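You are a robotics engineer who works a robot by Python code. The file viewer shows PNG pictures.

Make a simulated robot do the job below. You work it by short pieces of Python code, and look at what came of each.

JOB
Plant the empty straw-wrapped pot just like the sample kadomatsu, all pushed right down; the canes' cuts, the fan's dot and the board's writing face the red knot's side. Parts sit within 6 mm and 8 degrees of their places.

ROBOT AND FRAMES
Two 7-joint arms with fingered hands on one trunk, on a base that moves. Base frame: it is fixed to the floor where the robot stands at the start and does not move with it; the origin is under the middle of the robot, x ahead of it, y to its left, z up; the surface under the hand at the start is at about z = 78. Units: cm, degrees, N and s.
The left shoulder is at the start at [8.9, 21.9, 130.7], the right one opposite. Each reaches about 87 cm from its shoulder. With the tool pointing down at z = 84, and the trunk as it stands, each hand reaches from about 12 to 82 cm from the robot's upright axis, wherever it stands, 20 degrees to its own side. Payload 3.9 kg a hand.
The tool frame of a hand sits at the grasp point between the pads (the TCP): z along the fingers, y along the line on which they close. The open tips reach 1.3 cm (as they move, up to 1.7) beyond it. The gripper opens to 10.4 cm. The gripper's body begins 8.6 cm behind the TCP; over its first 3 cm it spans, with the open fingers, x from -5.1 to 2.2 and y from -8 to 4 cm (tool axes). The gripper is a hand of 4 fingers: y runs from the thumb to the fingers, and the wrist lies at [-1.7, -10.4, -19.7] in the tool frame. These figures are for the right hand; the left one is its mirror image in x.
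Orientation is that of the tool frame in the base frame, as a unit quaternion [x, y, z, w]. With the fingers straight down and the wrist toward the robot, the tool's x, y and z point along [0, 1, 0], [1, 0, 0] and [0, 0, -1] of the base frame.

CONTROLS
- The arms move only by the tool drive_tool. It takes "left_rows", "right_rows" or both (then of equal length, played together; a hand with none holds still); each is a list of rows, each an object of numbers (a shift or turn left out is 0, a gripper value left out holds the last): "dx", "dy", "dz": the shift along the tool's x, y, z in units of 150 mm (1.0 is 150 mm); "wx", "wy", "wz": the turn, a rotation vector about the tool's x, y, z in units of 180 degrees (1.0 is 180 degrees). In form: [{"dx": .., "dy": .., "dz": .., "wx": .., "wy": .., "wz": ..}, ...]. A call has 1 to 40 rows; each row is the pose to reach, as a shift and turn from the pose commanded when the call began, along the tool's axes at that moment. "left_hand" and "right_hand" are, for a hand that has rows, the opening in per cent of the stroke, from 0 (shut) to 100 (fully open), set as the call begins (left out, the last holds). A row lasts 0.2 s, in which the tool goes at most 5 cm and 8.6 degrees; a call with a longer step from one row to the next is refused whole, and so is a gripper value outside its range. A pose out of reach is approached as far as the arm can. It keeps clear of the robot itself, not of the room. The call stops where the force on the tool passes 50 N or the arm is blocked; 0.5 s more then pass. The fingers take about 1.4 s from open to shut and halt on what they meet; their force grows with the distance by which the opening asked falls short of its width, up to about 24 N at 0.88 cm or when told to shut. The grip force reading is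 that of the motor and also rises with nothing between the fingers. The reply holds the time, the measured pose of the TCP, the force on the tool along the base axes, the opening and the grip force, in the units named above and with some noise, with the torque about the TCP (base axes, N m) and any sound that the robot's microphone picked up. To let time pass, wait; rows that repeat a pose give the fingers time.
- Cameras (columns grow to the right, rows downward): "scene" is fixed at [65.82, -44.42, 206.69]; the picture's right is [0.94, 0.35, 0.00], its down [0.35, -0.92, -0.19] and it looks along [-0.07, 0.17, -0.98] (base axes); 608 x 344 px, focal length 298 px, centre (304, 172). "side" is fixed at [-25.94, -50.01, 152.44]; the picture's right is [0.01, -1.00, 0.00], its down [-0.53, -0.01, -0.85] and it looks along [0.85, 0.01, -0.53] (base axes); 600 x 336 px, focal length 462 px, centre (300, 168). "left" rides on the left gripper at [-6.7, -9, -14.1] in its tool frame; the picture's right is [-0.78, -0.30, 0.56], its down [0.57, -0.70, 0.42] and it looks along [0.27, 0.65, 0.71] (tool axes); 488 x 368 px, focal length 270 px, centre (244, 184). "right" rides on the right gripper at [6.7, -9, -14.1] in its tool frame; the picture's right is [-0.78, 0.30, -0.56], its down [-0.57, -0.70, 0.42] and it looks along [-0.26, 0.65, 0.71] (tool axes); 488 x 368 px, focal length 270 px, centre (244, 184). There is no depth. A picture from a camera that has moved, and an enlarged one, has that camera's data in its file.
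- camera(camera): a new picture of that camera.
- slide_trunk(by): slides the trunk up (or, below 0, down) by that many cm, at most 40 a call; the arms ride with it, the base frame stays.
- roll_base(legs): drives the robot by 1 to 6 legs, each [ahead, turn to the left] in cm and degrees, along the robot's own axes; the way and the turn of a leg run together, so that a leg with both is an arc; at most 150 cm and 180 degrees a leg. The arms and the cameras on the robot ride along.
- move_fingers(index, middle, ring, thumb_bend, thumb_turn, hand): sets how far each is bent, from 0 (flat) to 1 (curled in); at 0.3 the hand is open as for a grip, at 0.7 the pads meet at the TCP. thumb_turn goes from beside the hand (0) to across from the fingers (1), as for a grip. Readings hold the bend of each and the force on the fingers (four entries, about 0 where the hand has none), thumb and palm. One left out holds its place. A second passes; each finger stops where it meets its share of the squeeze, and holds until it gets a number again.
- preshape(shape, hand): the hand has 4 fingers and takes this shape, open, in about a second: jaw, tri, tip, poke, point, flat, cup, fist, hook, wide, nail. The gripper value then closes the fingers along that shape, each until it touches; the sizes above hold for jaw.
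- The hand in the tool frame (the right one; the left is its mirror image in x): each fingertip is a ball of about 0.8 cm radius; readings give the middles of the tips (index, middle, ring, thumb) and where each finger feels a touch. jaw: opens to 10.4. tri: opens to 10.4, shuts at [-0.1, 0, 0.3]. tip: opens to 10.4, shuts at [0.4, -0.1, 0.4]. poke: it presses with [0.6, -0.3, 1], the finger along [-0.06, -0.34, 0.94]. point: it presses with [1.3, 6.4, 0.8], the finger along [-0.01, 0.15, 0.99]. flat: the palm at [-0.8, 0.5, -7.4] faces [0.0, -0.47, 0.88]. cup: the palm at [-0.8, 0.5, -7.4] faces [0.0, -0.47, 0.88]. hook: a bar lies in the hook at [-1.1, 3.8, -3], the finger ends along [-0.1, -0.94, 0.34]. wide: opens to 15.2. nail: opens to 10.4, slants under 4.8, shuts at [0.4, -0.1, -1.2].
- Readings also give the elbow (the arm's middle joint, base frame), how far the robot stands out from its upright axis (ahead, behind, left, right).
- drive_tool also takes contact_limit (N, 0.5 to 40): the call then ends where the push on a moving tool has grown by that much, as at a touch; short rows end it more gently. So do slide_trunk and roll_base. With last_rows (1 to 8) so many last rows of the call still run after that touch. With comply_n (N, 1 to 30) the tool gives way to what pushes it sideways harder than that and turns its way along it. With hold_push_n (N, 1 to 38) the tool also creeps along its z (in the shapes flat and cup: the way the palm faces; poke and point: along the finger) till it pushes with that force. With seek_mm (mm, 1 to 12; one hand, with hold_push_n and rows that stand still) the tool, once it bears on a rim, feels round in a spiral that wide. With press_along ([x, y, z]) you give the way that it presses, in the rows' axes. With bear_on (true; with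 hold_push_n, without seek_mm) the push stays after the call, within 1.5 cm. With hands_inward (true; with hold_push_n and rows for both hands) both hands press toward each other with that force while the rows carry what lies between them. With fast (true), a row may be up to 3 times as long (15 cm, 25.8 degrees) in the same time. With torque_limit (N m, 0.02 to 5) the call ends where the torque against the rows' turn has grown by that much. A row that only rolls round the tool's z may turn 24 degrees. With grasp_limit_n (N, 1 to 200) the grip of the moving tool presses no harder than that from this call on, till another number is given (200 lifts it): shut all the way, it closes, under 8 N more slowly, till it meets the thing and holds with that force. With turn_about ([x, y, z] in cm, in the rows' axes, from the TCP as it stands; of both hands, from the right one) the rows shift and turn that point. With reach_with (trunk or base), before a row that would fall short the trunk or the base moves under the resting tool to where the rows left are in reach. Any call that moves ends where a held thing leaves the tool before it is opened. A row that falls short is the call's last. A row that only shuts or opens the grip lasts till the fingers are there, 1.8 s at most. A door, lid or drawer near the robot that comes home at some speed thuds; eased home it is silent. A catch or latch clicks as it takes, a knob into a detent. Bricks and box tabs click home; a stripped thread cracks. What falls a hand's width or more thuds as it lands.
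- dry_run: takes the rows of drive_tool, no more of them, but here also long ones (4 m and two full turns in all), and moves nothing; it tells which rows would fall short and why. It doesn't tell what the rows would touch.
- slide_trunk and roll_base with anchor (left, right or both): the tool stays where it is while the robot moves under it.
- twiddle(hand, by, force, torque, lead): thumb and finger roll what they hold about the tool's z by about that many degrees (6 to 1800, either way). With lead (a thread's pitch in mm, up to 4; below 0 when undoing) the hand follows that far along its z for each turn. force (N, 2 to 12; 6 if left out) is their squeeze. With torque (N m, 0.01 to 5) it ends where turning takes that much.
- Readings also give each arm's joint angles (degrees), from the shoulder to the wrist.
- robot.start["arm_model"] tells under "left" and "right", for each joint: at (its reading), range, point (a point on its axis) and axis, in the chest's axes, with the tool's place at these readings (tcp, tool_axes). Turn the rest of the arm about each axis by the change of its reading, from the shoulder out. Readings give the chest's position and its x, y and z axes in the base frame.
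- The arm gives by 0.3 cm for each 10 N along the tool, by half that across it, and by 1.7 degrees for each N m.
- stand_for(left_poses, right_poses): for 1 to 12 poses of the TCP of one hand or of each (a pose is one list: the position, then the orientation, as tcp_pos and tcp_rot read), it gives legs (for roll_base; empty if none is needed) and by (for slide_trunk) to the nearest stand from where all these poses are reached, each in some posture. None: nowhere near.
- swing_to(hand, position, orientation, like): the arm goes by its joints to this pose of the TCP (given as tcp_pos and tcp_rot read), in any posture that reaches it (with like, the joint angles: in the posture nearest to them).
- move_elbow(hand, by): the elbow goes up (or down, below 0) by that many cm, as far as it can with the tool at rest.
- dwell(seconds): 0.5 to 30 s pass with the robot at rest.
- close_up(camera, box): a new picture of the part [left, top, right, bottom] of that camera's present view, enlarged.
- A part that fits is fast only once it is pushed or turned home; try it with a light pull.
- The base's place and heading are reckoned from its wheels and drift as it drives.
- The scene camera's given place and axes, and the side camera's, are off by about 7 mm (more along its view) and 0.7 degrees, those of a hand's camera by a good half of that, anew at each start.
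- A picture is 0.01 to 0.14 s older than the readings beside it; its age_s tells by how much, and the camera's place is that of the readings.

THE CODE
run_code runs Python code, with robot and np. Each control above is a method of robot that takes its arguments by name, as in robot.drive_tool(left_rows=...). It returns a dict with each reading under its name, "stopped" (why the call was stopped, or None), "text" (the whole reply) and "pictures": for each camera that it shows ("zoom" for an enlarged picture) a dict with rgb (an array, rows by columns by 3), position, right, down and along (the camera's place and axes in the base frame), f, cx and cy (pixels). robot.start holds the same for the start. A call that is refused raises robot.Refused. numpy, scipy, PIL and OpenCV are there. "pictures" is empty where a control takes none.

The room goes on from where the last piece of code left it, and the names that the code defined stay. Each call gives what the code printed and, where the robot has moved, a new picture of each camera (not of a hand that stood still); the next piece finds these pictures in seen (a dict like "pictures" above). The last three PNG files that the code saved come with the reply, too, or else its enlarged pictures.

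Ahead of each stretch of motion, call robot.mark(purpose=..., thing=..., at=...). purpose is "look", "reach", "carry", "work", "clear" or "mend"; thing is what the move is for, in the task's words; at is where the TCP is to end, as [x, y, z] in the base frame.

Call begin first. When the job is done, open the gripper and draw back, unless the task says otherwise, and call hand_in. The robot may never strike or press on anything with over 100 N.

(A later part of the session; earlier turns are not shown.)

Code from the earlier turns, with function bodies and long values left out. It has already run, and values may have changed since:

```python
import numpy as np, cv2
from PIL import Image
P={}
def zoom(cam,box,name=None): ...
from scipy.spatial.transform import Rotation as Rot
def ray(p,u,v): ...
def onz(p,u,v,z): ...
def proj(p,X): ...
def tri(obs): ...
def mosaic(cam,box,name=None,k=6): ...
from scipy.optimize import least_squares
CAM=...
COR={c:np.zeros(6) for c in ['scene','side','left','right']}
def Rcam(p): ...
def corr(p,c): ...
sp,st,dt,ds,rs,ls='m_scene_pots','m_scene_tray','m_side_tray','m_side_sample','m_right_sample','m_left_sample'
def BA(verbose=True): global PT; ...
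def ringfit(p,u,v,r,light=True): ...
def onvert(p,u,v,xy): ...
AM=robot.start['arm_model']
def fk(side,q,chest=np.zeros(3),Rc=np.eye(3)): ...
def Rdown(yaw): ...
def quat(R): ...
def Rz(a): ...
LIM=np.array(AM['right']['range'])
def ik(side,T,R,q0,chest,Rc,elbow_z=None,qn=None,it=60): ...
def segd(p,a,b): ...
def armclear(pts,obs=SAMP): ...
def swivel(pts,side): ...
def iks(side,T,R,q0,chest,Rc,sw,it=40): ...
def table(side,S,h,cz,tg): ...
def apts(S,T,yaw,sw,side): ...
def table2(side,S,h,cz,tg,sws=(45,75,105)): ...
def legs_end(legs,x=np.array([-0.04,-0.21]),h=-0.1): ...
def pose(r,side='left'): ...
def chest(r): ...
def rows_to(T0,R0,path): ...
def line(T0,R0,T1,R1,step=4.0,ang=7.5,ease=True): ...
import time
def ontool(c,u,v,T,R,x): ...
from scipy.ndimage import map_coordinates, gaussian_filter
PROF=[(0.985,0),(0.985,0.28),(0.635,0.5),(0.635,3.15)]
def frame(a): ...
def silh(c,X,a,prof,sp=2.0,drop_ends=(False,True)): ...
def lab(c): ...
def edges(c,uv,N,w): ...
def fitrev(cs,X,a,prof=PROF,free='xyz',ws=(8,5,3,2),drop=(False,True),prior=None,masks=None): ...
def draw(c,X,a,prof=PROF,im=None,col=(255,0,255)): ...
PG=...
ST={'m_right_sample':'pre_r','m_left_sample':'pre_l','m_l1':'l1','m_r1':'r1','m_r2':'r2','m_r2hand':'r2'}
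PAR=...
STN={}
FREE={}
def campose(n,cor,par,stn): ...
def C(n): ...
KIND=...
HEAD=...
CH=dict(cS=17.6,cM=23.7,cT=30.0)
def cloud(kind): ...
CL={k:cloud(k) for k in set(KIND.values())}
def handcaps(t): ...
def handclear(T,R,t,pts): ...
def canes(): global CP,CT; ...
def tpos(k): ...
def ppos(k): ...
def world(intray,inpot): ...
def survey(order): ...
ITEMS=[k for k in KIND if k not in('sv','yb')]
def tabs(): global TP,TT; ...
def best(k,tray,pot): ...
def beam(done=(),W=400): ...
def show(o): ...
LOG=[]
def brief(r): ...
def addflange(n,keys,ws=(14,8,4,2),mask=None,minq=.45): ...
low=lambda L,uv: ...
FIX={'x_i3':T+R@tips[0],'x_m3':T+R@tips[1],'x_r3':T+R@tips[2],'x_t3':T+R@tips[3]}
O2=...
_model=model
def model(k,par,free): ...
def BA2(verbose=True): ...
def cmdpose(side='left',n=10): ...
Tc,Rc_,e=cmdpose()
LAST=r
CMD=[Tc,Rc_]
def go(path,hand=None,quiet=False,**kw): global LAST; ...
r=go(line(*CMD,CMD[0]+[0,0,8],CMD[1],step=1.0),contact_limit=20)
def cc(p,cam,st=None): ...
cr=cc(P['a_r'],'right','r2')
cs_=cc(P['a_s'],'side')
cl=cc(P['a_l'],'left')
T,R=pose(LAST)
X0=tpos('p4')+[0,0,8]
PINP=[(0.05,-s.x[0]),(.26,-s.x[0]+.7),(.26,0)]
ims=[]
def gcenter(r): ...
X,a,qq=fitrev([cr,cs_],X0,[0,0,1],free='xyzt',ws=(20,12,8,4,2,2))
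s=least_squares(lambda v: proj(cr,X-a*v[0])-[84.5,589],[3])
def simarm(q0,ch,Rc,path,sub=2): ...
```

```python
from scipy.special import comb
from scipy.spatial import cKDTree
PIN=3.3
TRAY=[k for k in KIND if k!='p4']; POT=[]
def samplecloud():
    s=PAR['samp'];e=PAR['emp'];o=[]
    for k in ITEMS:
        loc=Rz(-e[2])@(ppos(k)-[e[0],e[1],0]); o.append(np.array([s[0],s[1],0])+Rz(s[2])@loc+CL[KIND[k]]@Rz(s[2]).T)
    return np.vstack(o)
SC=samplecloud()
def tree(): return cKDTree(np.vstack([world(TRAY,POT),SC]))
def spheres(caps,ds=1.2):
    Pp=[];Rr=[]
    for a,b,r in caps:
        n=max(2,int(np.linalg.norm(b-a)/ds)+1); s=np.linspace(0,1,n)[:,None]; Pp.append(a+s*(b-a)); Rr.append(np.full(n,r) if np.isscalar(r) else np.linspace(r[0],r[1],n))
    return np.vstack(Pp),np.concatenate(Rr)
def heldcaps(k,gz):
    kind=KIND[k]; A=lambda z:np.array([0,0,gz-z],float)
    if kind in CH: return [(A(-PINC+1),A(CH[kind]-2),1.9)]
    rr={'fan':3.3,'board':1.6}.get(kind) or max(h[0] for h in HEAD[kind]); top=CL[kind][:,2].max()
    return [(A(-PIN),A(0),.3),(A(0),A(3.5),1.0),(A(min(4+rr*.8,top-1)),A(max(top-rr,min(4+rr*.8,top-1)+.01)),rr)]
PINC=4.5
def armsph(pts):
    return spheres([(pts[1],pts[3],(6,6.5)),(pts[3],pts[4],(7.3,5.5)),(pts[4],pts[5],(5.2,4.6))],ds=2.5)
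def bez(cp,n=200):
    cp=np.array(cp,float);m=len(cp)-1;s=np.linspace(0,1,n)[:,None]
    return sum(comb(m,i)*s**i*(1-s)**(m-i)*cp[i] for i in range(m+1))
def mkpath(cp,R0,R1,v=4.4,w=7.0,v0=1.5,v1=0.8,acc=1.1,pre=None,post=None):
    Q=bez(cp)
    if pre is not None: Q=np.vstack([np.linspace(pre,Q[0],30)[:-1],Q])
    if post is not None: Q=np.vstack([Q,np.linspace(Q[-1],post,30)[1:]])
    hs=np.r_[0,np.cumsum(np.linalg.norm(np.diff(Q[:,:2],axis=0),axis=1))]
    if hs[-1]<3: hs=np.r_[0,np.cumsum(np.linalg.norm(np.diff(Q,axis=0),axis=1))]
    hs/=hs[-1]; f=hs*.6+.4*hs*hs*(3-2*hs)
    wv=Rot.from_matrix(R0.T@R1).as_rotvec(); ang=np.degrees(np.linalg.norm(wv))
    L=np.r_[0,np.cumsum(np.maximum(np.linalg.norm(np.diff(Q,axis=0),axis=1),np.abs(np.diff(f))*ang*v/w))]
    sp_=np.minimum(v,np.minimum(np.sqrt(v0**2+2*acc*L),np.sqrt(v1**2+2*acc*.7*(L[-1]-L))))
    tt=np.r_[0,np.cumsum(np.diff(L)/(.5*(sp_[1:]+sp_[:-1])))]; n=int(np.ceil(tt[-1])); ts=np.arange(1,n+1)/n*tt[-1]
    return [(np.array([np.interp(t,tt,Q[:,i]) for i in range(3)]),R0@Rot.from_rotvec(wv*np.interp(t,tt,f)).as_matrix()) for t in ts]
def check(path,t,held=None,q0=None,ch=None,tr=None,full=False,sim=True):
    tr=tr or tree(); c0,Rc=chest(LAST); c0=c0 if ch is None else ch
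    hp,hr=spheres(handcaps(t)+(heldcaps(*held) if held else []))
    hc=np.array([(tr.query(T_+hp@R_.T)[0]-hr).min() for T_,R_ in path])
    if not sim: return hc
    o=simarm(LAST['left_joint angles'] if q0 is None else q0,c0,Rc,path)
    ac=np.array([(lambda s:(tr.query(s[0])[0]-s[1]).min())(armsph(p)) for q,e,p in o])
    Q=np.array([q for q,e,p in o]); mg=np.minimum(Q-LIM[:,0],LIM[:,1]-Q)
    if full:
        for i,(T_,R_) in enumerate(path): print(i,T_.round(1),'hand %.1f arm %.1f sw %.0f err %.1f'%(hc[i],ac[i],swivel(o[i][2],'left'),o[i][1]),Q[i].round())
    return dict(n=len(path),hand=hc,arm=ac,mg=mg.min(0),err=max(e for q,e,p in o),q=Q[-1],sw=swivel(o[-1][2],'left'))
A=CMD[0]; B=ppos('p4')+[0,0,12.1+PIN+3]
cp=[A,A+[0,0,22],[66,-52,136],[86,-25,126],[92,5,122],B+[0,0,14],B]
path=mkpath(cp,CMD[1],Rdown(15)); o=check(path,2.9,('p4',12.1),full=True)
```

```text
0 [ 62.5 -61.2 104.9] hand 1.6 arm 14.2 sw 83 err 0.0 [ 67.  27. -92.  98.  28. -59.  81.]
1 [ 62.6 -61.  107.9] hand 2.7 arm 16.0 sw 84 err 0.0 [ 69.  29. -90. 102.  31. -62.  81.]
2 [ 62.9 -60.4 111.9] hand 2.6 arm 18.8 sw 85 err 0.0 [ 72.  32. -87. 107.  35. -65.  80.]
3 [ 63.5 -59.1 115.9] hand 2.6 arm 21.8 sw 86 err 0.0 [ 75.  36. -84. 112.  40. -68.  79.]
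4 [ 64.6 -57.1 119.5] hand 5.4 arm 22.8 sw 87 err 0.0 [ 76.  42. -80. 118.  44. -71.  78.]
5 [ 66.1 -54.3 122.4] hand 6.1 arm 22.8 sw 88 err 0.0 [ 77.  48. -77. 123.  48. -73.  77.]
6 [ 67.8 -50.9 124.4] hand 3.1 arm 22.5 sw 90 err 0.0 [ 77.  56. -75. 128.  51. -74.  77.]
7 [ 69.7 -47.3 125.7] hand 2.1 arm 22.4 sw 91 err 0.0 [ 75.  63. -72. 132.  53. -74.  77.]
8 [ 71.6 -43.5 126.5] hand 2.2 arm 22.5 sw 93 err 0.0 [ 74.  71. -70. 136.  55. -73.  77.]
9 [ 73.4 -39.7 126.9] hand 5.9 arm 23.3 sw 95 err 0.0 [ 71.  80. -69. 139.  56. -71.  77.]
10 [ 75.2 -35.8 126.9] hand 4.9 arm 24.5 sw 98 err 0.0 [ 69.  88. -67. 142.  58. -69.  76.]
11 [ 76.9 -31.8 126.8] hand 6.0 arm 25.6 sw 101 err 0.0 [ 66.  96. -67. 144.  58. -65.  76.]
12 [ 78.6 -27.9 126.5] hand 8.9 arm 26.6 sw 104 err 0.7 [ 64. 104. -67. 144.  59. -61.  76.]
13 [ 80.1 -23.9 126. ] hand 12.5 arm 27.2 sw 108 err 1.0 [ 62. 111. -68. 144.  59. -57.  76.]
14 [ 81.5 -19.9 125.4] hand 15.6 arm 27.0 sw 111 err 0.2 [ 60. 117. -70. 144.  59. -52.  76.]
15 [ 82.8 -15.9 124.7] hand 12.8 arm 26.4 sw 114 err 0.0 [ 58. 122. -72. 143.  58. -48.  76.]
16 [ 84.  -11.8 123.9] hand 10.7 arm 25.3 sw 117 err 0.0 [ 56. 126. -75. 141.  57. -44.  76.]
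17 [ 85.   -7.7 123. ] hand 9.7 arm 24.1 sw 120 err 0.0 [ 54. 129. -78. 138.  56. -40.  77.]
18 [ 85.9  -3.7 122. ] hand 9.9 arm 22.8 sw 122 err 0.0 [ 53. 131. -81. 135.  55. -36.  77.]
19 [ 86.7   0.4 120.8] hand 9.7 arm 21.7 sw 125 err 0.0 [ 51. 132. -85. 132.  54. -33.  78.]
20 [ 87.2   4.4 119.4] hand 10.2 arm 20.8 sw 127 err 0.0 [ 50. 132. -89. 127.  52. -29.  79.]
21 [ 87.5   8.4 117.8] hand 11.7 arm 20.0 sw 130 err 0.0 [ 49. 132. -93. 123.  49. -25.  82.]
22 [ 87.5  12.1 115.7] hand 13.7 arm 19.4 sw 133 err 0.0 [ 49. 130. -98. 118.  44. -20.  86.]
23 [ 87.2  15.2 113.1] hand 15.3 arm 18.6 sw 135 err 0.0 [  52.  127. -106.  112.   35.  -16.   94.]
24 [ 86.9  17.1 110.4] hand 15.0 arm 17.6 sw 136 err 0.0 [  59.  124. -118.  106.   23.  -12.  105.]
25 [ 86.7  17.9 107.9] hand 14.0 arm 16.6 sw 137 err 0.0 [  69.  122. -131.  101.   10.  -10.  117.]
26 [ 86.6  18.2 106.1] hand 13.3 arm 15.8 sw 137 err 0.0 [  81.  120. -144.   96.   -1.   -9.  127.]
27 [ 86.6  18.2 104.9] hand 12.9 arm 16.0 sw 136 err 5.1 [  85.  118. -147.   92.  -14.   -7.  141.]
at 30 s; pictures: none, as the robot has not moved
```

```python
from scipy.optimize import minimize
_m=AM['left']; _AX=np.array(_m['axis']); _AX/=np.linalg.norm(_AX,axis=1)[:,None]; _PT=np.array(_m['point']); _AT=np.array(_m['at'])
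_K=np.array([[[0,-a[2],a[1]],[a[2],0,-a[0]],[-a[1],a[0],0]] for a in _AX]); _K2=_K@_K; _I=np.eye(3)
_U,_,_V=np.linalg.svd(np.array(_m['tool_axes']).T); _RT=_U@_V; _TC=np.array(_m['tcp'])
def fkl(q,ch,Rc):
    a=np.radians(q-_AT); Ri=_I+np.sin(a)[:,None,None]*_K+(1-np.cos(a))[:,None,None]*_K2
    R=Rc;t=ch;pts=np.empty((7,3));ax=np.empty((7,3))
    for i in range(7):
        pts[i]=R@_PT[i]+t; ax[i]=R@_AX[i]; R=R@Ri[i]; t=pts[i]-R@_PT[i]
    return R@_TC+t,R@_RT,pts,ax
def simarm(q0,ch,Rc,path):
    q=np.array(q0,float); out=[]
    for T_,R_ in path:
        for it in range(3):
            t,r,pts,ax=fkl(q,ch,Rc); D=R_@r.T; d=(t-pts)/30
            e=np.concatenate([(T_-t)/30,.5*np.array([D[2,1]-D[1,2],D[0,2]-D[2,0],D[1,0]-D[0,1]])])
            if it==2: break
            J=np.vstack([(ax[:,[1,2,0]]*d[:,[2,0,1]]-ax[:,[2,0,1]]*d[:,[1,2,0]]).T,ax.T])
            dq=J.T@np.linalg.solve(J@J.T+2e-4*np.eye(6),e); m=np.abs(dq).max()
            q=q+np.degrees(dq)*min(1,.5/max(m,1e-9))
        out.append((q.copy(),30*np.linalg.norm(e),pts))
    return out
def plan(B,R1,t,held=None,A=None,R0=None,q0=None,ch=None,sw_to=75,up=0,down=0,x0=None,tries=3,v0=1.5,v1=.8,mh=2.5,verbose=True):
    A=CMD[0] if A is None else A; R0=CMD[1] if R0 is None else R0
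    tr=tree(); A2=A+[0,0,up]; B2=B+[0,0,down]; mid=(A2+B2)/2
    base=check([(A,R0),(B,R1)],t,held,tr=tr,sim=False)
    def mk(x):
        return mkpath([A2,A2+[0,0,abs(x[0])],x[2:5],x[5:8],B2+[0,0,abs(x[1])],B2],R0,R1,pre=A if up else None,post=B if down else None,v0=v0,v1=v1)
    def cost(x,det=False):
        p=mk(x); o=check(p,t,held,q0,ch,tr); Tt=np.array([a for a,b in p])
        dA=np.linalg.norm((Tt-A)[:,:2],axis=1); dB=np.linalg.norm((Tt-B)[:,:2],axis=1)
        need=np.minimum(mh,np.minimum(min(base[0],1)-.3+dA*.7,min(base[1],1)-.3+dB*.7))
        hv=np.maximum(0,need-o['hand']); mid_=check([((a[0]+b[0])/2,a[1]) for a,b in zip(p[:-1],p[1:])],t,held,tr=tr,sim=False)
        hv2=np.maximum(0,(need[1:]+need[:-1])/2-mid_)
        Ln=np.linalg.norm(np.diff(np.vstack([A,Tt]),axis=0),axis=1).sum()
        c=Ln/4.4+3*(hv**2).sum()+3*(hv2**2).sum()+2*hv.max()+.5*(np.maximum(0,5-o['arm'])**2).sum()+.1*(np.maximum(0,[12,12,12,9,20,10,15]-o['mg'])**2).sum()+5*o['err']+((o['sw']-sw_to)/15)**2+(np.maximum(0,84.5+ (held[1]+PIN+2 if held else 5)-Tt[:,2])*(np.minimum(dA,dB)>2)).sum()
        return (c,p,o,hv) if det else c
    starts=[] if x0 is None else [np.array(x0,float)]
    far=abs(A[1]-B[1])>30
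    for xx,zz in [(100,128),(90,135),(110,122)][:tries]:
        m1=A2+(B2-A2)*.3;m2=A2+(B2-A2)*.7
        starts.append(np.r_[18,15,(xx if far else m1[0]),m1[1],zz,(xx if far else m2[0]),m2[1],zz])
    x=min(starts,key=cost); rng=np.random.default_rng(0); c=cost(x); sg=5
    for it in range(350):
        xn=x+rng.normal(size=8)*sg*(rng.random(8)<.5); cn=cost(xn)
        if cn<c: x,c=xn,cn; sg=min(8,sg*1.3)
        else: sg=max(.8,sg*.96)
    c,p,o,hv=cost(x,True)
    if verbose: print('plan cost %.1f n=%d hand min %.1f viol %.1f arm %.1f err %.2f sw %.0f'%(c,o['n'],o['hand'].min(),hv.max(),o['arm'].min(),o['err'],o['sw']),'margins',o['mg'].round(),'q',o['q'].round(),'x',x.round())
    return p,o,x
t0=time.time(); path,o,xx=plan(B,Rdown(15),2.9,('p4',12.1)); print(time.time()-t0)
o=check(path,2.9,('p4',12.1),full=True)
```

```text
plan cost 48.8 n=27 hand min 1.6 viol 0.0 arm 14.2 err 0.03 sw 142 margins [ 93.  27.   6.  19. 116.  49.  11.] q [  75.  116. -141.   89.  -31.   -4.  161.] x [ 36.   4.  90. -65. 106.  98.  -8. 125.]
27.75684118270874
0 [ 62.5 -61.3 104.9] hand 1.6 arm 14.2 sw 83 err 0.0 [ 67.  27. -92.  98.  28. -59.  81.]
1 [ 62.8 -61.3 108. ] hand 2.9 arm 16.0 sw 84 err 0.0 [ 70.  28. -89. 101.  32. -62.  80.]
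2 [ 63.6 -61.2 112.1] hand 3.4 arm 18.5 sw 85 err 0.0 [ 73.  31. -86. 105.  37. -64.  78.]
3 [ 65.5 -60.9 115.9] hand 4.2 arm 20.9 sw 86 err 0.0 [ 76.  34. -83. 107.  42. -66.  76.]
4 [ 68.6 -59.7 118.6] hand 3.9 arm 22.4 sw 88 err 0.0 [ 77.  39. -81. 107.  46. -66.  73.]
5 [ 72.1 -57.4 119.6] hand 4.0 arm 22.7 sw 89 err 0.0 [ 77.  44. -79. 109.  48. -66.  72.]
6 [ 75.3 -54.4 119.7] hand 3.3 arm 21.8 sw 89 err 0.0 [ 75.  50. -79. 110.  48. -65.  71.]
7 [ 78.  -51.  119.5] hand 2.5 arm 20.8 sw 90 err 0.0 [ 73.  55. -78. 112.  48. -64.  71.]
8 [ 80.3 -47.4 119.1] hand 4.0 arm 20.1 sw 92 err 0.0 [ 71.  61. -78. 115.  48. -62.  72.]
9 [ 82.4 -43.5 118.6] hand 6.7 arm 19.7 sw 93 err 0.0 [ 69.  67. -78. 117.  47. -61.  72.]
10 [ 84.1 -39.6 118.1] hand 8.0 arm 19.9 sw 95 err 0.0 [ 66.  73. -77. 119.  47. -60.  74.]
11 [ 85.5 -35.5 117.6] hand 8.5 arm 20.0 sw 97 err 0.0 [ 63.  79. -77. 121.  46. -58.  75.]
12 [ 86.7 -31.3 117.1] hand 10.1 arm 20.1 sw 100 err 0.0 [ 61.  85. -77. 123.  45. -55.  77.]
13 [ 87.8 -27.1 116.6] hand 12.5 arm 20.1 sw 103 err 0.0 [ 58.  90. -77. 124.  45. -53.  78.]
14 [ 88.6 -22.9 116.1] hand 15.6 arm 20.3 sw 106 err 0.0 [ 56.  96. -78. 125.  44. -50.  80.]
15 [ 89.2 -18.6 115.6] hand 15.8 arm 20.0 sw 110 err 0.0 [ 53. 101. -79. 125.  43. -46.  82.]
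16 [ 89.6 -14.3 115.1] hand 13.9 arm 19.4 sw 113 err 0.0 [ 51. 106. -80. 125.  42. -43.  85.]
17 [ 89.9 -10.  114.4] hand 12.3 arm 18.6 sw 117 err 0.0 [ 48. 110. -81. 124.  40. -39.  87.]
18 [ 90.   -5.7 113.8] hand 11.5 arm 17.6 sw 121 err 0.0 [ 46. 114. -83. 123.  39. -35.  90.]
19 [ 89.9  -1.4 113. ] hand 10.6 arm 16.6 sw 125 err 0.0 [ 44. 117. -86. 120.  36. -30.  93.]
20 [ 89.6   2.8 112.1] hand 10.3 arm 15.8 sw 129 err 0.0 [ 42. 119. -89. 118.  33. -26.  97.]
21 [ 89.2   7.  111. ] hand 10.8 arm 15.2 sw 133 err 0.0 [ 41. 120. -93. 114.  28. -21. 103.]
22 [ 88.5  10.9 109.7] hand 12.0 arm 15.1 sw 137 err 0.0 [ 41. 120. -98. 109.  20. -16. 111.]
23 [ 87.9  14.  108.4] hand 13.4 arm 15.3 sw 140 err 0.0 [  43.  119. -105.  104.   10.  -12.  122.]
24 [ 87.2  16.3 107.1] hand 13.4 arm 15.4 sw 141 err 0.0 [  50.  118. -114.   99.   -4.   -8.  135.]
25 [ 86.8  17.7 105.9] hand 13.2 arm 15.5 sw 142 err 0.0 [  61.  117. -127.   93.  -19.   -5.  150.]
26 [ 86.6  18.2 104.9] hand 12.9 arm 15.3 sw 142 err 0.0 [  75.  116. -141.   89.  -31.   -4.  161.]
at 30 s; pictures: none, as the robot has not moved
```

```python
ch,Rc=chest(LAST)
for cz in (142.3,147):
  ch2=ch.copy();ch2[2]=cz
  for sw in (45,55,62,70,76,82):
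    q0,e,pts=iks('left',CMD[0],CMD[1],LAST['left_joint angles'],ch2,Rc,sw)
    o=check(path,2.9,('p4',12.1),q0=q0,ch=ch2)
    print(cz,sw,'elbow',pts[3].round(),'-> sw %.0f'%o['sw'],'arm %.1f'%o['arm'].min(),o['mg'].round(),o['q'].round())
```

```text
142.3 45 elbow [ 60. -17. 121.] -> sw 68 arm 2.4 [ 31.  39.  81.  23. 126.  29. 117.] [-35.  50.  25. 101.  37. -52.  36.]
142.3 55 elbow [ 62. -17. 124.] -> sw 94 arm 6.9 [ 17.  43.  75.  22. 122.  34. 104.] [-48.  69.  18. 100.  41. -38.  56.]
142.3 62 elbow [ 64. -17. 126.] -> sw 144 arm 10.5 [ 61.  24.  19.  21. 117.  37.  -7.] [  63.  115. -128.   87.  -47.   -1.  179.]
142.3 70 elbow [ 66. -18. 128.] -> sw 144 arm 13.9 [ 84.  26.  15.  20. 120.  41.  -2.] [  66.  115. -132.   88.  -42.   -2.  174.]
142.3 76 elbow [ 67. -19. 130.] -> sw 143 arm 14.0 [ 95.  27.  11.  19. 118.  45.   4.] [  70.  116. -136.   88.  -37.   -3.  168.]
142.3 82 elbow [ 67. -19. 132.] -> sw 142 arm 14.2 [ 93.  27.   7.  19. 116.  48.  11.] [  74.  116. -140.   89.  -31.   -4.  161.]
147 45 elbow [ 59. -17. 125.] -> sw 83 arm 6.8 [ 28.  38.  78.  26. 128.  35. 115.] [-38.  59.  13.  95.  35. -39.  49.]
147 55 elbow [ 61. -17. 127.] -> sw 120 arm 11.1 [ 12.  41.  72.  25. 128.  39.  76.] [-46.  86.  -5.  92.  24. -20.  91.]
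147 62 elbow [ 63. -18. 129.] -> sw 148 arm 14.3 [ 55.  33.  67.  24. 111.  42. -17.] [-11. 106. -56.  81. -53.  -3. 189.]
147 70 elbow [ 64. -19. 131.] -> sw 149 arm 14.4 [ 70.  34.  61.  23.  98.  46. -31.] [  4. 106. -70.  80. -66.  -2. 203.]
147 76 elbow [ 65. -19. 133.] -> sw 150 arm 14.5 [ 79.  34.  56.  23.  92.  49. -37.] [ 13. 107. -79.  80. -72.  -1. 209.]
147 82 elbow [ 66. -20. 135.] -> sw 151 arm 14.6 [ 88.  34.  46.  23.  87.  53. -42.] [ 22. 107. -88.  80. -77.  -1. 214.]
at 30 s; pictures: none, as the robot has not moved
```

```python
def mkx(x,A,B,R0,R1): return mkpath([A,A+[0,0,abs(x[0])],x[2:5],x[5:8],B+[0,0,abs(x[1])],B],R0,R1)
for sw in (50,65,82):
  q0,e,pts=iks('left',CMD[0],CMD[1],LAST['left_joint angles'],ch,Rc,sw)
  for yaw in (-30,-10,10,30,50,70):
    o=check(mkx(xx,CMD[0],B,CMD[1],Rdown(yaw)),2.9,('p4',12.1),q0=q0)
    print(sw,yaw,'-> sw %.0f'%o['sw'],'arm %.1f'%o['arm'].min(),o['mg'].round(),o['q'].round())
```

```text
50 -30 -> sw 84 arm 5.5 [ 27.  41.  78.  25.  71.  33. 113.] [-37.  64.  28.  87.  93. -48. -35.]
50 -10 -> sw 86 arm 5.0 [ 23.  41.  78.  24.  94.  32. 113.] [-43.  63.  25.  96.  70. -39.   2.]
50 10 -> sw 81 arm 4.7 [ 24.  41.  78.  23. 119.  32. 113.] [-41.  59.  23. 100.  44. -43.  37.]
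50 30 -> sw 76 arm 4.1 [ 28.  41.  78.  23. 131.  30. 104.] [-37.  57.  19. 102.  29. -55.  63.]
50 50 -> sw 73 arm 3.7 [ 35.  41.  78.  24. 135.  26.  89.] [-31.  57.  15. 101.  23. -70.  83.]
50 70 -> sw 67 arm 3.1 [ 43.  41.  78.  26. 136.  17.  74.] [-23.  56.  11.  97.  21. -85.  98.]
65 -30 -> sw 156 arm 12.7 [ 82.  29.  57.  23. -23.  40.  86.] [ 35. 109. -90.  76. 187. -30. -86.]
65 -10 -> sw 135 arm 12.3 [ 63.  25. -21.  22. 111.  39.  78.] [ 107.  122. -168.   91.   37.    7.   65.]
65 10 -> sw 135 arm 12.0 [ 67.  25. -17.  20. 119.  39.  18.] [ 103.  121. -164.   86.  -31.   -0.  151.]
65 30 -> sw 149 arm 11.7 [ 67.  26.  68.  20. 121.  38.  32.] [  2. 115. -70. 101.  13. -19. 140.]
65 50 -> sw 143 arm 11.3 [ 61.  29.  68.  21. 117.  36.  40.] [ -5. 113. -56. 105.  40. -37. 132.]
65 70 -> sw 134 arm 11.0 [ 58.  36.  68.  22. 107.  29.  39.] [ -8. 107. -44. 103.  55. -55. 133.]
82 -30 -> sw 157 arm 14.2 [ 93.  29.  27.  22. -24.  49.  84.] [  63.  109. -120.   74.  188.  -31.  -88.]
82 -10 -> sw 138 arm 14.2 [ 67.  26. -17.  21. 114.  49.  91.] [ 103.  120. -164.   93.   48.    6.   56.]
82 10 -> sw 134 arm 14.2 [ 68.  26. -17.  19. 115.  49.  29.] [ 102.  121. -164.   87.  -23.   -1.  142.]
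82 30 -> sw 145 arm 13.8 [ 93.  28.  45.  19. 116.  48.  38.] [  35.  115. -102.  102.   15.  -20.  134.]
82 50 -> sw 140 arm 13.1 [ 93.  31.  53.  19. 117.  46.  42.] [ 34. 113. -94. 106.  38. -38. 130.]
82 70 -> sw 136 arm 13.8 [ 93.  36.  56.  20. 110.  39.  37.] [ 36. 109. -90. 104.  53. -53. 135.]
at 30 s; pictures: none, as the robot has not moved
```

```python
path=mkx(xx,CMD[0],B,CMD[1],Rdown(35)); o=check(path,2.9,('p4',12.1)); print(o['hand'].min(),o['arm'].min(),o['mg'].round(),o['q'].round())
d=robot.dry_run(left_rows=rows_to(*CMD,path)); print(d['text'].split('\n')[0])
if d['text'].startswith('every'):
    r=go(path); print(r['left_fingertips'],r.get('left_touch'))
    q=mosaic('left',[180,160,488,368],'m_l4',k=4); CAM['m_l4']='left'; ST['m_l4']='l4'
```

```text
1.6052479420041905 13.43388032772697 [ 93.  29.  47.  19. 116.  48.  41.] [  35.  115. -100.  103.   22.  -25.  131.]
every row is in reach
t36.3 stop: None | tcp [ 86.71  18.37 104.9 ] yaw 35.2 z [ 0.  0. -1.] F [-0.2, 0.2, 0.2] M [0.01, 0.01, -0.01] gap 3.77 grip 9.7 [3.7, 7.1, 0.0, 0.0, 10.5, 0.0]
    q [31.0, 114.6, -95.8, 103.4, 23.4, -24.9, 130.5] elbow [54.89, 14.43, 151.44] sw 144 clear 14.2 chest z 142.2
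     ["left joints allow a turn about the tool's z of: [10.0, -140.0]"]
[[-0.82, 2.41, 0.35], [1.1, 2.55, 0.25], [2.95, -0.4, -6.37], [-0.03, -3.15, 0.27]] [[-0.73, 1.86, 0.41], [0.92, 2.02, 0.35], None, [0.11, -2.47, 0.31]]
at 36 s; pictures: scene, left, side, m_l4.png
```

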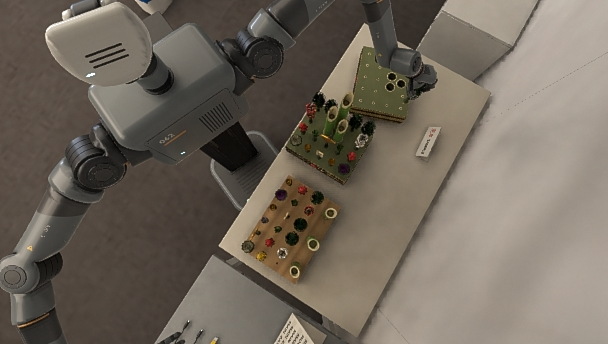

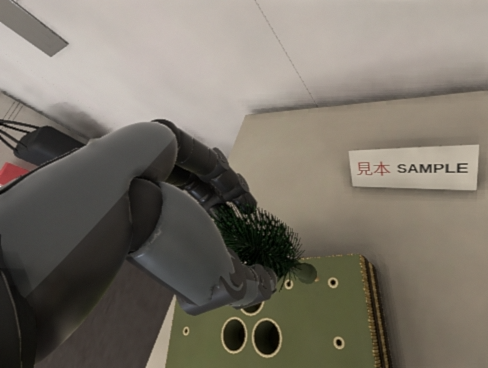

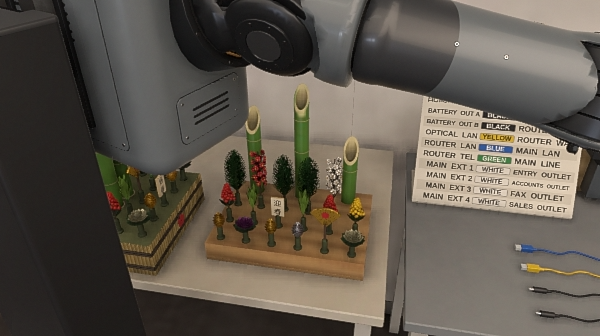

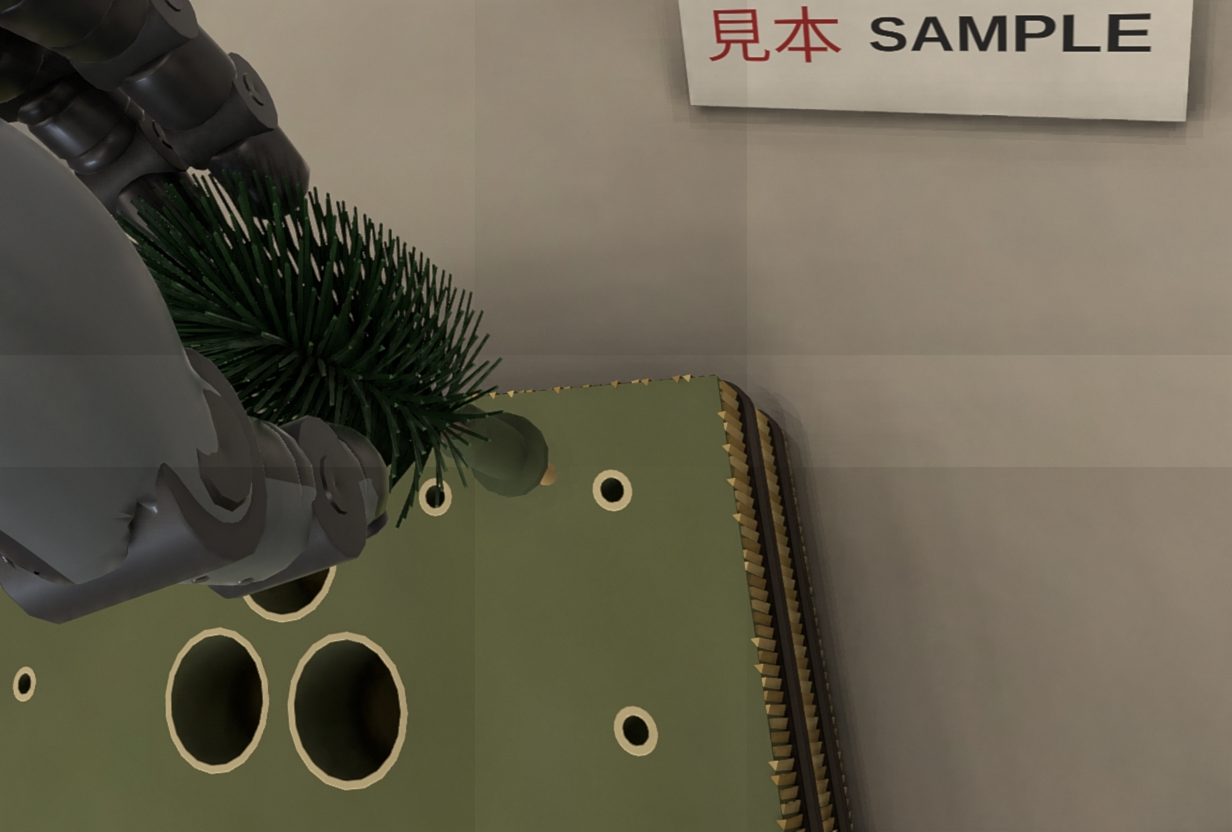

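```python
def rectify(c,X,half,res=.02):
    g=np.arange(-half,half+1e-6,res); xx,yy=np.meshgrid(g,g)
    uv=proj(c,np.stack([X[0]+xx,X[1]+yy,np.full_like(xx,X[2])],-1))-.5
    return cv2.remap(c['rgb'],uv[...,0].astype(np.float32),uv[...,1].astype(np.float32),cv2.INTER_LINEAR),g
def findring(c,X,ri=.36,ro=.59,search=.7):
    res=.02 if ro<1 else .04
    pad=ro+.2; im,g=rectify(c,X,pad+search,res); t=np.arange(-pad,pad+1e-6,res); rr=np.hypot(*np.meshgrid(t,t))
    T_=np.where(rr<ri,-.55 if ro<1 else -.3,np.where(rr<ro,1,0)).astype(np.float32); T_=gaussian_filter(T_,1.5)
    m=cv2.matchTemplate(im[:,:,0].astype(np.float32),T_,cv2.TM_CCOEFF_NORMED); j,i=np.unravel_index(m.argmax(),m.shape)
    def sub(a,b,d): return .5*(a-d)/(a-2*b+d) if a-2*b+d<0 else 0
    di=sub(*m[j,i-1:i+2]) if 0<i<m.shape[1]-1 else 0; dj=sub(*m[j-1:j+2,i]) if 0<j<m.shape[0]-1 else 0
    return X+[g[0]+pad+(i+di)*res,g[0]+pad+(j+dj)*res,0],float(m.max())
def holes(c,keys,minq=.7,search=.7):
    out={}
    for k in keys:
        X=ppos(k); u,v=proj(c,X)
        if not(20<u<c['rgb'].shape[1]-20 and 20<v<c['rgb'].shape[0]-20): continue
        Y,s=findring(c,X,*((2.03,2.28) if k in CH else (.36,.59)),search=search)
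        if s>minq: out[k]=(Y,s)
    return out
c=C('m_l4'); H=holes(c,ITEMS)
for k,(Y,s) in H.items(): print(k,Y-ppos(k),round(s,2))
Hs=holes(C(sp),ITEMS)
print({k:(Y-ppos(k))[:2].round(2).tolist() for k,(Y,s) in Hs.items()})
O2[:]=[o for o in O2 if not(o[0]==sp and o[1][:2]=='e_')]
for n,HH,sg in[('m_l4',H,.5),(sp,Hs,.25)]:
    for k,(Y,s) in HH.items():
        u,v=proj(C(n),Y); O2.append((n,'e_'+k,u,v,sg))
PAR['cane']=np.array([11.4,2.46,15.88])
_m2=_model
def model(k,par,free):
    if k in FIX: return FIX[k]
    if k[:2]=='e_' and k[2:] in CH:
        e=par['emp'];a=par['cane']; return np.array([e[0],e[1],par['pot'][0]])+Rz(e[2])@{'cS':[a[0],-a[1],0],'cM':[a[0],a[1],0],'cT':[a[2],0,0]}[k[2:]]
    return _m2(k,par,free)
for k in CH: PG[k]=None
def ppos(k): return model('e_'+k,PAR,FREE)
BA2(); print(ppos('p4'))
```

```text
p3 [-0.01  0.2   0.  ] 0.85
p4 [-0.02  0.2   0.  ] 0.95
rp [-0.02  0.16  0.  ] 0.94
wp [-0.03  0.19  0.  ] 0.94
{'g1': [-0.0, 0.0], 'g2': [-0.0, 0.0], 'pc': [-0.0, 0.0], 'wc': [-0.0, 0.0], 'b1': [0.0, 0.0], 'b2': [0.0, 0.0], 'l1': [0.0, 0.0], 'l2': [0.0, 0.0], 'board': [-0.0, 0.0], 'fan': [0.0, 0.0], 'p1': [0.0, 0.01], 'p2': [-0.0, 0.0], 'p3': [0.01, 0.01], 'p4': [0.01, 0.01], 'rp': [-0.0, 0.0], 'wp': [0.01, 0.01]}
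Traceback (most recent call last):
  File "code39", line 39, in <module>
    BA2(); print(ppos('p4'))
    ~~~^^
  File "code28", line 34, in BA2
    cov=np.linalg.inv(s.jac.T@s.jac); sd=un(np.sqrt(np.diag(cov)))
numpy.linalg.LinAlgError: Singular matrix
at 36 s; pictures: none, as the robot has not moved
```

```python
c=C('m_l4')
im,g=rectify(c,ppos('cS')+[0,.0,0],3); rr=np.hypot(*np.meshgrid(g,g))
for r0 in np.arange(1.7,2.5,.05): print(round(r0,2),int(im[:,:,0][(rr>=r0)&(rr<r0+.05)].mean()),end='; ')
im2,g=rectify(c,ppos('p4'),1); rr=np.hypot(*np.meshgrid(g,g)); print()
for r0 in np.arange(.2,.7,.04): print(round(r0,2),int(im2[:,:,0][(rr>=r0)&(rr<r0+.04)].mean()),end='; ')
print(PAR)
print(findring(c,ppos('cS'),2.0,2.2),findring(C(sp),ppos('cS'),2.0,2.2))
Image.fromarray(np.hstack([cv2.resize(im,(600,600)),cv2.resize(im2,(600,600))])).save('crop.png')
```

```text
1.7 0; 1.75 0; 1.8 0; 1.85 0; 1.9 0; 1.95 0; 2.0 0; 2.05 0; 2.1 0; 2.15 0; 2.2 0; 2.25 0; 2.3 0; 2.35 0; 2.4 0; 2.45 0; 
0.2 17; 0.24 18; 0.28 34; 0.32 113; 0.36 179; 0.4 183; 0.44 182; 0.48 183; 0.52 178; 0.56 123; 0.6 91; 0.64 90; 0.68 90; {'pre': array([0.69, 0.1 , 1.16]), 'tray': array([ 54.88, -29.44,  82.85,  -9.44,   6.5 ,   6.  ]), 'samp': array([ 62.18, -14.98,  80.74]), 'emp': array([67.35, 26.19, 10.44]), 'pot': array([86.53,  5.6 ,  5.6 , 11.41, 17.42]), 'cane': array([ 15.37, 318.28, 148.12])}
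(array([ 139.45, -284.73,   86.53]), 0.0) (array([ 139.45, -284.73,   86.53]), 0.0)
at 36 s; pictures: crop.png
```

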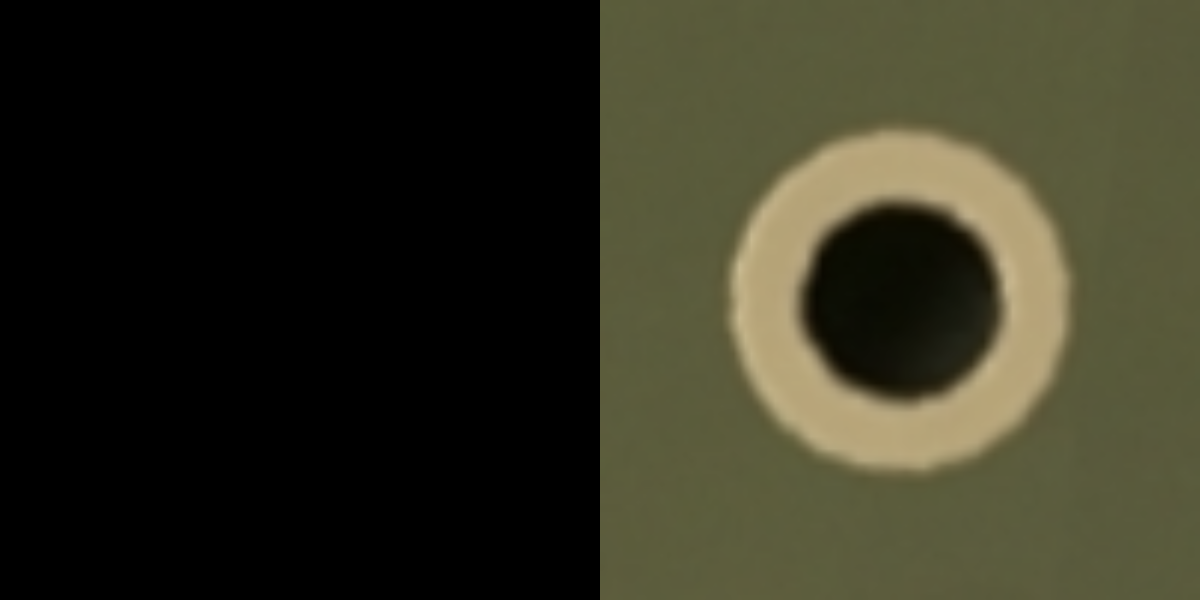

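```python
PAR['cane']=np.array([11.4,2.46,15.88])
im,g=rectify(c,ppos('cS'),3); rr=np.hypot(*np.meshgrid(g,g))
for r0 in np.arange(1.7,2.5,.05): print(round(r0,2),int(im[:,:,0][(rr>=r0)&(rr<r0+.05)].mean()),end='; ')
def findring(c,X,ri=.335,ro=.57,search=.7):
    res=.02 if ro<1 else .03
    pad=ro+.2; im,g=rectify(c,X,pad+search,res); t=np.arange(-pad,pad+1e-6,res); rr=np.hypot(*np.meshgrid(t,t))
    T_=np.where(rr<ri,-.75,np.where(rr<ro,1,0)).astype(np.float32); T_=gaussian_filter(T_,1.5)
    m=cv2.matchTemplate(im[:,:,0].astype(np.float32),T_,cv2.TM_CCOEFF_NORMED); j,i=np.unravel_index(m.argmax(),m.shape)
    def sub(a,b,d): return .5*(a-d)/(a-2*b+d) if a-2*b+d<0 else 0
    di=sub(*m[j,i-1:i+2]) if 0<i<m.shape[1]-1 else 0; dj=sub(*m[j-1:j+2,i]) if 0<j<m.shape[0]-1 else 0
    return X+[g[0]+pad+(i+di)*res,g[0]+pad+(j+dj)*res,0],float(m.max())
def holes(c,keys,minq=.75,search=.7):
    out={}
    for k in keys:
        X=ppos(k); u,v=proj(c,X)
        if not(20<u<c['rgb'].shape[1]-20 and 20<v<c['rgb'].shape[0]-20): continue
        Y,s=findring(c,X,*((2.0,2.24) if k in CH else (.335,.57)),search=search)
        if s>minq: out[k]=(Y,s)
    return out
O2[:]=[o for o in O2 if o[1][:2]!='e_']
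for n,sg in[('m_l4',.5),(sp,.25)]:
    HH=holes(C(n),ITEMS); print('\n',{k:((Y-ppos(k))[:2].round(2).tolist(),round(s,2)) for k,(Y,s) in HH.items()})
    for k,(Y,s) in HH.items():
        u,v=proj(C(n),Y); O2.append((n,'e_'+k,u,v,sg))
if any(o[1]=='e_cT' for o in O2): BA2()
print(ppos('p4'))
```

```text
1.7 28; 1.75 30; 1.8 58; 1.85 143; 1.9 176; 1.95 175; 2.0 176; 2.05 147; 2.1 96; 2.15 87; 2.2 87; 2.25 87; 2.3 87; 2.35 87; 2.4 87; 2.45 87; 
 {'p3': ([-0.0, 0.01], 0.88), 'p4': ([0.0, 0.0], 0.99), 'rp': ([0.0, -0.01], 0.99), 'wp': ([-0.0, -0.0], 0.99)}

 {'g1': ([-0.0, -0.0], 0.98), 'g2': ([-0.0, 0.0], 0.98), 'pc': ([-0.0, -0.0], 0.98), 'wc': ([-0.0, -0.0], 0.98), 'b1': ([0.0, 0.0], 0.98), 'b2': ([-0.0, -0.0], 0.98), 'l1': ([0.0, -0.0], 0.98), 'l2': ([-0.0, -0.0], 0.98), 'board': ([-0.0, 0.0], 0.98), 'fan': ([0.0, -0.0], 0.98), 'p1': ([0.0, 0.0], 0.98), 'p2': ([-0.0, -0.0], 0.98), 'p3': ([0.0, 0.0], 0.98), 'p4': ([0.0, 0.0], 0.98), 'rp': ([0.0, -0.0], 0.98), 'wp': ([0.0, -0.0], 0.98)}
[86.51 18.33 86.53]
at 36 s; pictures: none, as the robot has not moved
```

```python
def holes(c,keys,minq=.75,search=.7):
    out={}
    for k in keys:
        X=ppos(k); u,v=proj(c,X)
        if not(20<u<c['rgb'].shape[1]-20 and 20<v<c['rgb'].shape[0]-20): continue
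        Y,s=findring(c,X,*((1.86,2.09) if k in CH else (.335,.57)),search=search)
        if s>minq: out[k]=(Y,s)
    return out
for n,sg in[('m_l4',.5),(sp,.25)]:
    HH=holes(C(n),list(CH)); print({k:((Y-ppos(k))[:2].round(2).tolist(),round(s,2)) for k,(Y,s) in HH.items()})
    for k,(Y,s) in HH.items():
        u,v=proj(C(n),Y); O2.append((n,'e_'+k,u,v,sg))
BA2(); canes()
FULL=[(0.04,-3.3),(.2,-2.95),(.27,-2.5),(.27,0)]+PROF
def snap(cam,X,half,k=6):
    b=robot.camera(camera=cam)['pictures'][cam]; c=cc(b,cam); H,W=b['rgb'].shape[:2]
    uv=np.atleast_2d(proj(c,X)); l,t=np.maximum(uv.min(0)-half,0).astype(int); r_,b_=np.minimum(uv.max(0)+half,[W,H]).astype(int)
    return cc(mosaic(cam,[l,t,r_,b_],k=k),cam,'r2' if cam=='right' and abs(chest(LAST)[0][2]-142.3)<1 else None)
def crop(c,im,X,w=130,h=130,s=2):
    u,v=proj(c,X).astype(int); im=np.pad(im,((400,400),(400,400),(0,0)))
    return cv2.resize(np.clip(im[v+400-h:v+400+h,u+400-w:u+400+w]*1.25,0,255).astype(np.uint8),None,fx=s,fy=s,interpolation=cv2.INTER_CUBIC)
def heldfit(cl,r,Xt,at,gc=None,ws=(14,8,4,2,2)):
    T,R=pose(r); gc=gcenter(r)[0] if gc is None else gc
    def prior(X,a):
        x=R.T@(X-T); aa=R.T@a; g=x+aa*(gc[2]-x[2])/aa[2]
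        return np.r_[(g-gc)[:2]/.01,(x[2]-Xt[2])/.002]
    X,a,qq=fitrev([cl],T+R@Xt,R@at,FULL,free='xyzt',ws=ws,prior=prior,masks=[lambda L,uv:L[:,2]<1.5])
    return X,a,qq[0]
T,R=pose(LAST); HELD=[np.array([0.02,-0.14,12.08]),np.array([.012,0,-1])]
cl=snap('left',[T+R@HELD[0],ppos('p4')],25)
X,a,qq=heldfit(cl,LAST,*HELD); Hh=findring(cl,ppos('p4'))
print('flange',X,'tool',R.T@(X-T),(R.T@a).round(3),qq,'tip',X-a*PIN,'hole',Hh)
csn=snap('scene',[X,ppos('p4')],12); X2,a2,q2=fitrev([csn],X,a,FULL,free='xy',masks=[lambda L,uv:L[:,2]<2.5]); print('scene',X2,q2,findring(csn,ppos('p4')))
Image.fromarray(np.hstack([crop(cl,draw(cl,X,a,FULL),X-a*3,s=3),crop(csn,draw(csn,X2,a2,FULL),X-a*2,65,65,6)])).save('crop.png')
```

```text
{'cS': ([0.0, 0.01], 0.97), 'cM': ([0.01, -0.01], 0.98)}
{'cS': ([0.01, 0.01], 0.97), 'cM': ([0.01, -0.01], 0.98), 'cT': ([-0.07, -0.02], 0.98)}
cost 37.124942012325924 341
{'scene': array([ 1.8 , -1.03, -0.55, -0.56, -0.43, -1.79]), 'side': array([ 0.61, -0.61,  0.21, -0.21, -1.07, -0.32]), 'left': array([-0.08,  0.04, -0.4 , -0.08, -0.03,  0.06]), 'right': array([ 0.58,  0.15, -0.05, -0.07, -0.07, -0.02])}
{'pre': array([0.69, 0.1 , 1.16]), 'tray': array([ 54.88, -29.44,  82.85,  -9.44,   6.5 ,   6.  ]), 'samp': array([ 62.18, -14.98,  80.74]), 'emp': array([67.35, 26.19, 10.44]), 'pot': array([86.53,  5.6 ,  5.6 , 11.41, 17.42]), 'cane': array([11.41,  2.45, 15.81])}
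sd {'pre': array([0.11, 0.12, 0.12]), 'tray': array([0.07, 0.06, 0.08, 0.1 , 0.01, 0.01]), 'samp': array([0.08, 0.06, 0.11]), 'emp': array([0.12, 0.09, 0.09]), 'pot': array([0.09, 0.01, 0.01, 0.01, 0.02]), 'cane': array([0.02, 0.01, 0.02])}
{'r2': array([ 0.04,  0.02,  0.05, -0.08,  0.09, -0.03]), 'r1': array([ 0.01, -0.04,  0.  ,  0.05,  0.03,  0.05]), 'pre_r': array([-0.02,  0.03, -0.06,  0.03, -0.12, -0.02]), 'pre_l': array([-0.02, -0.05,  0.04,  0.08, -0.04,  0.01]), 'l1': array([-0.01,  0.  ,  0.01, -0.  , -0.03,  0.  ]), 'l3': array([-0.01,  0.01, -0.04, -0.02,  0.04, -0.02]), 'l2': array([-0.  ,  0.03, -0.01, -0.05,  0.01,  0.02]), 'l4': array([ 0.04,  0.01, -0.01, -0.02,  0.02,  0.  ])}
m_l1 1 0.3; m_l2 2 0.28; m_l3 5 4.67; m_l4 6 0.09; m_left_sample 10 1.32; m_r1 3 0.66; m_r2 15 0.39; m_r3 3 2.15; m_right_sample 15 1.5; m_scene_pots 32 0.61; m_scene_tray 7 1.15; m_side_sample 15 0.78; m_side_tray 17 0.27; 
cS [ 69.96 -59.41  82.85] [ 19.79 -27.09   0.  ] [79.05 25.85 86.53] [11.44 -2.46 86.53]
cM [ 73.86 -35.75  82.85] [19.76 -3.11  0.  ] [78.1  30.69 86.53] [11.39  2.48 86.53]
cT [ 71.84 -47.54  82.85] [ 19.7  -15.08   0.  ] [82.98 29.07 86.53] [15.89 -0.   86.53]
flange [86.5  18.47 92.82] tool [ 0.21 -0.12 12.08] [ 0.01 -0.01 -1.  ] 0.061224489795918366 tip [86.55 18.46 89.52] hole (array([86.53, 18.39, 86.53]), 0.9856910109519958)
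scene [86.34 18.87 92.82] [0.7660818713450293] (array([86.51, 18.33, 86.53]), 0.9860833287239075)
at 36 s; pictures: crop.png
```

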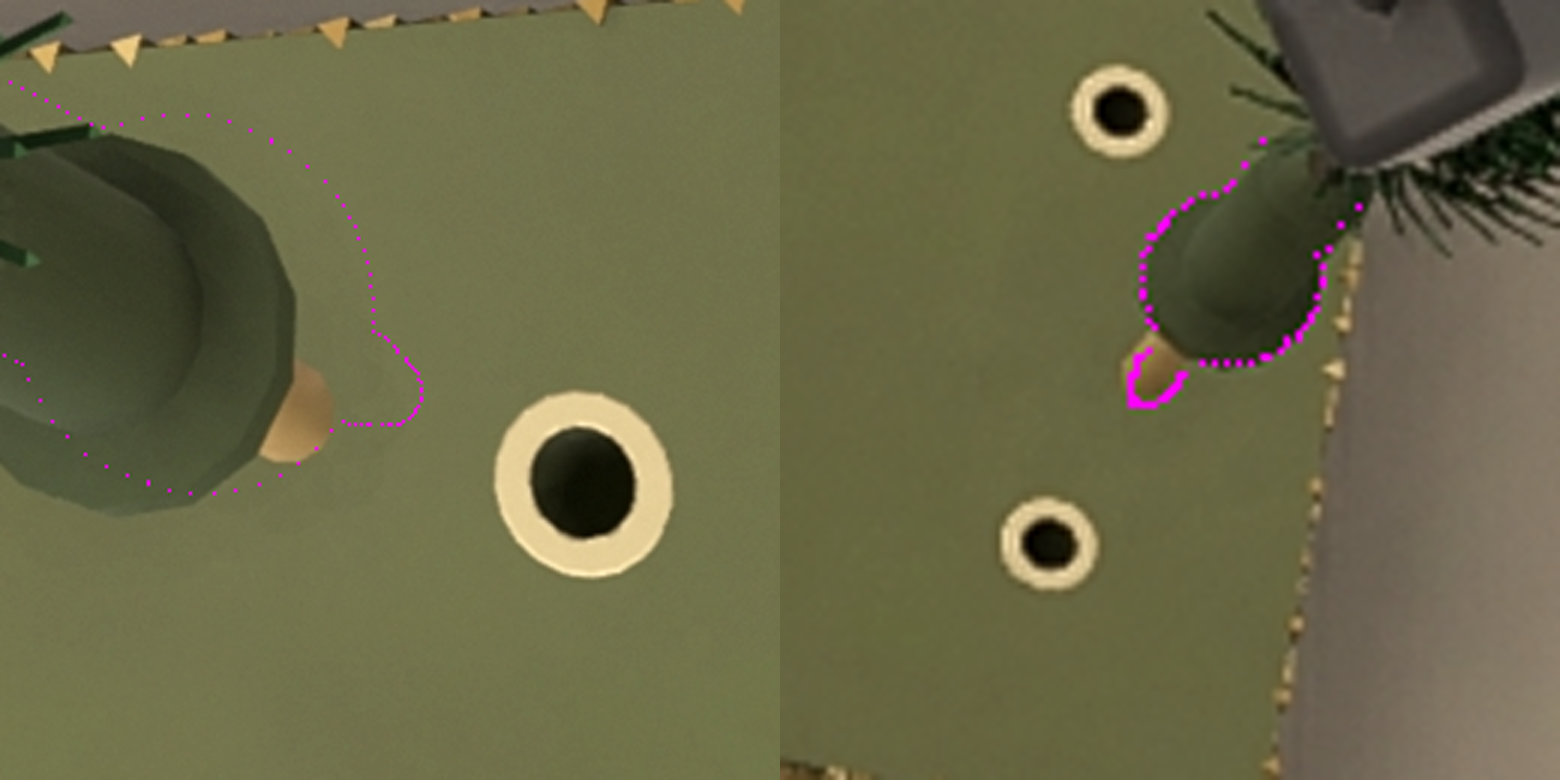

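```python
def coarse(c,X,a,prof,mask,rad):
    L,N=silh(c,X,a,prof,sp=4); uv=proj(c,X+L@frame(a).T); ok=mask(L,uv); uv=uv[ok];N=N[ok]
    im=gaussian_filter(lab(c),(1.2,1.2,0)); gy,gx=np.gradient(im,axis=(0,1)); H,W=im.shape[:2]
    g=np.arange(-rad,rad+1,2); best=(-1,0,0)
    for dv in g:
        U=np.clip((uv[None,:,0]+g[:,None]).astype(int),0,W-1); V=np.clip((uv[None,:,1]+dv+0*g[:,None]).astype(int),0,H-1)
        s=np.minimum(np.linalg.norm(gx[V,U]*N[None,:,0,None]+gy[V,U]*N[None,:,1,None],axis=-1),.22)-.7*np.minimum(np.linalg.norm(gx[V,U]*N[None,:,1,None]-gy[V,U]*N[None,:,0,None],axis=-1),.22)
        s=s.mean(1); i=s.argmax(); best=max(best,(s[i],g[i],dv))
    u,v=proj(c,X); return onz(c,u+best[1],v+best[2],X[2])
lowm=lambda L,uv:L[:,2]<1.2
def heldfit(cl,r,Xt,at,gc=None,ws=(6,4,2,2),rad=70):
    T,R=pose(r); gc=gcenter(r)[0] if gc is None else gc
    def prior(X,a):
        x=R.T@(X-T); aa=R.T@a; g=x+aa*(gc[2]-x[2])/aa[2]
        return np.r_[(g-gc)[:2]/.01,(x[2]-Xt[2])/.002]
    X0=coarse(cl,T+R@Xt,R@at,FULL,lowm,rad); a0=T+R@gc-X0
    X,a,qq=fitrev([cl],X0,a0,FULL,free='xyzt',ws=ws,prior=prior,masks=[lowm])
    return X,a,qq[0]
X,a,qq=heldfit(cl,LAST,*HELD)
print('flange',X,'tool',R.T@(X-T),(R.T@a).round(3),qq,'tip',X-a*PIN,'hole',Hh, 'gc',gcenter(LAST))
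X2,a2,q2=fitrev([csn],X,a,FULL,free='xy',masks=[lambda L,uv:L[:,2]<2.5]); print('scene',X2,q2)
Image.fromarray(np.hstack([crop(cl,draw(cl,X,a,FULL),X-a*1,s=3),crop(csn,draw(csn,X2,a2,FULL),X-a*2,65,65,6)])).save('crop.png')
```

```text
flange [86.32 18.9  92.82] tool [ 0.66 -0.01 12.08] [-0.04 -0.01 -1.  ] 0.8581314878892734 tip [86.26 19.01 89.52] hole (array([86.53, 18.39, 86.53]), 0.9856910109519958) gc (array([ 0.34, -0.26,  0.29]), np.float64(2.9122654205591645))
scene [86.32 18.86 92.82] [0.8035714285714286]
at 36 s; pictures: crop.png
```

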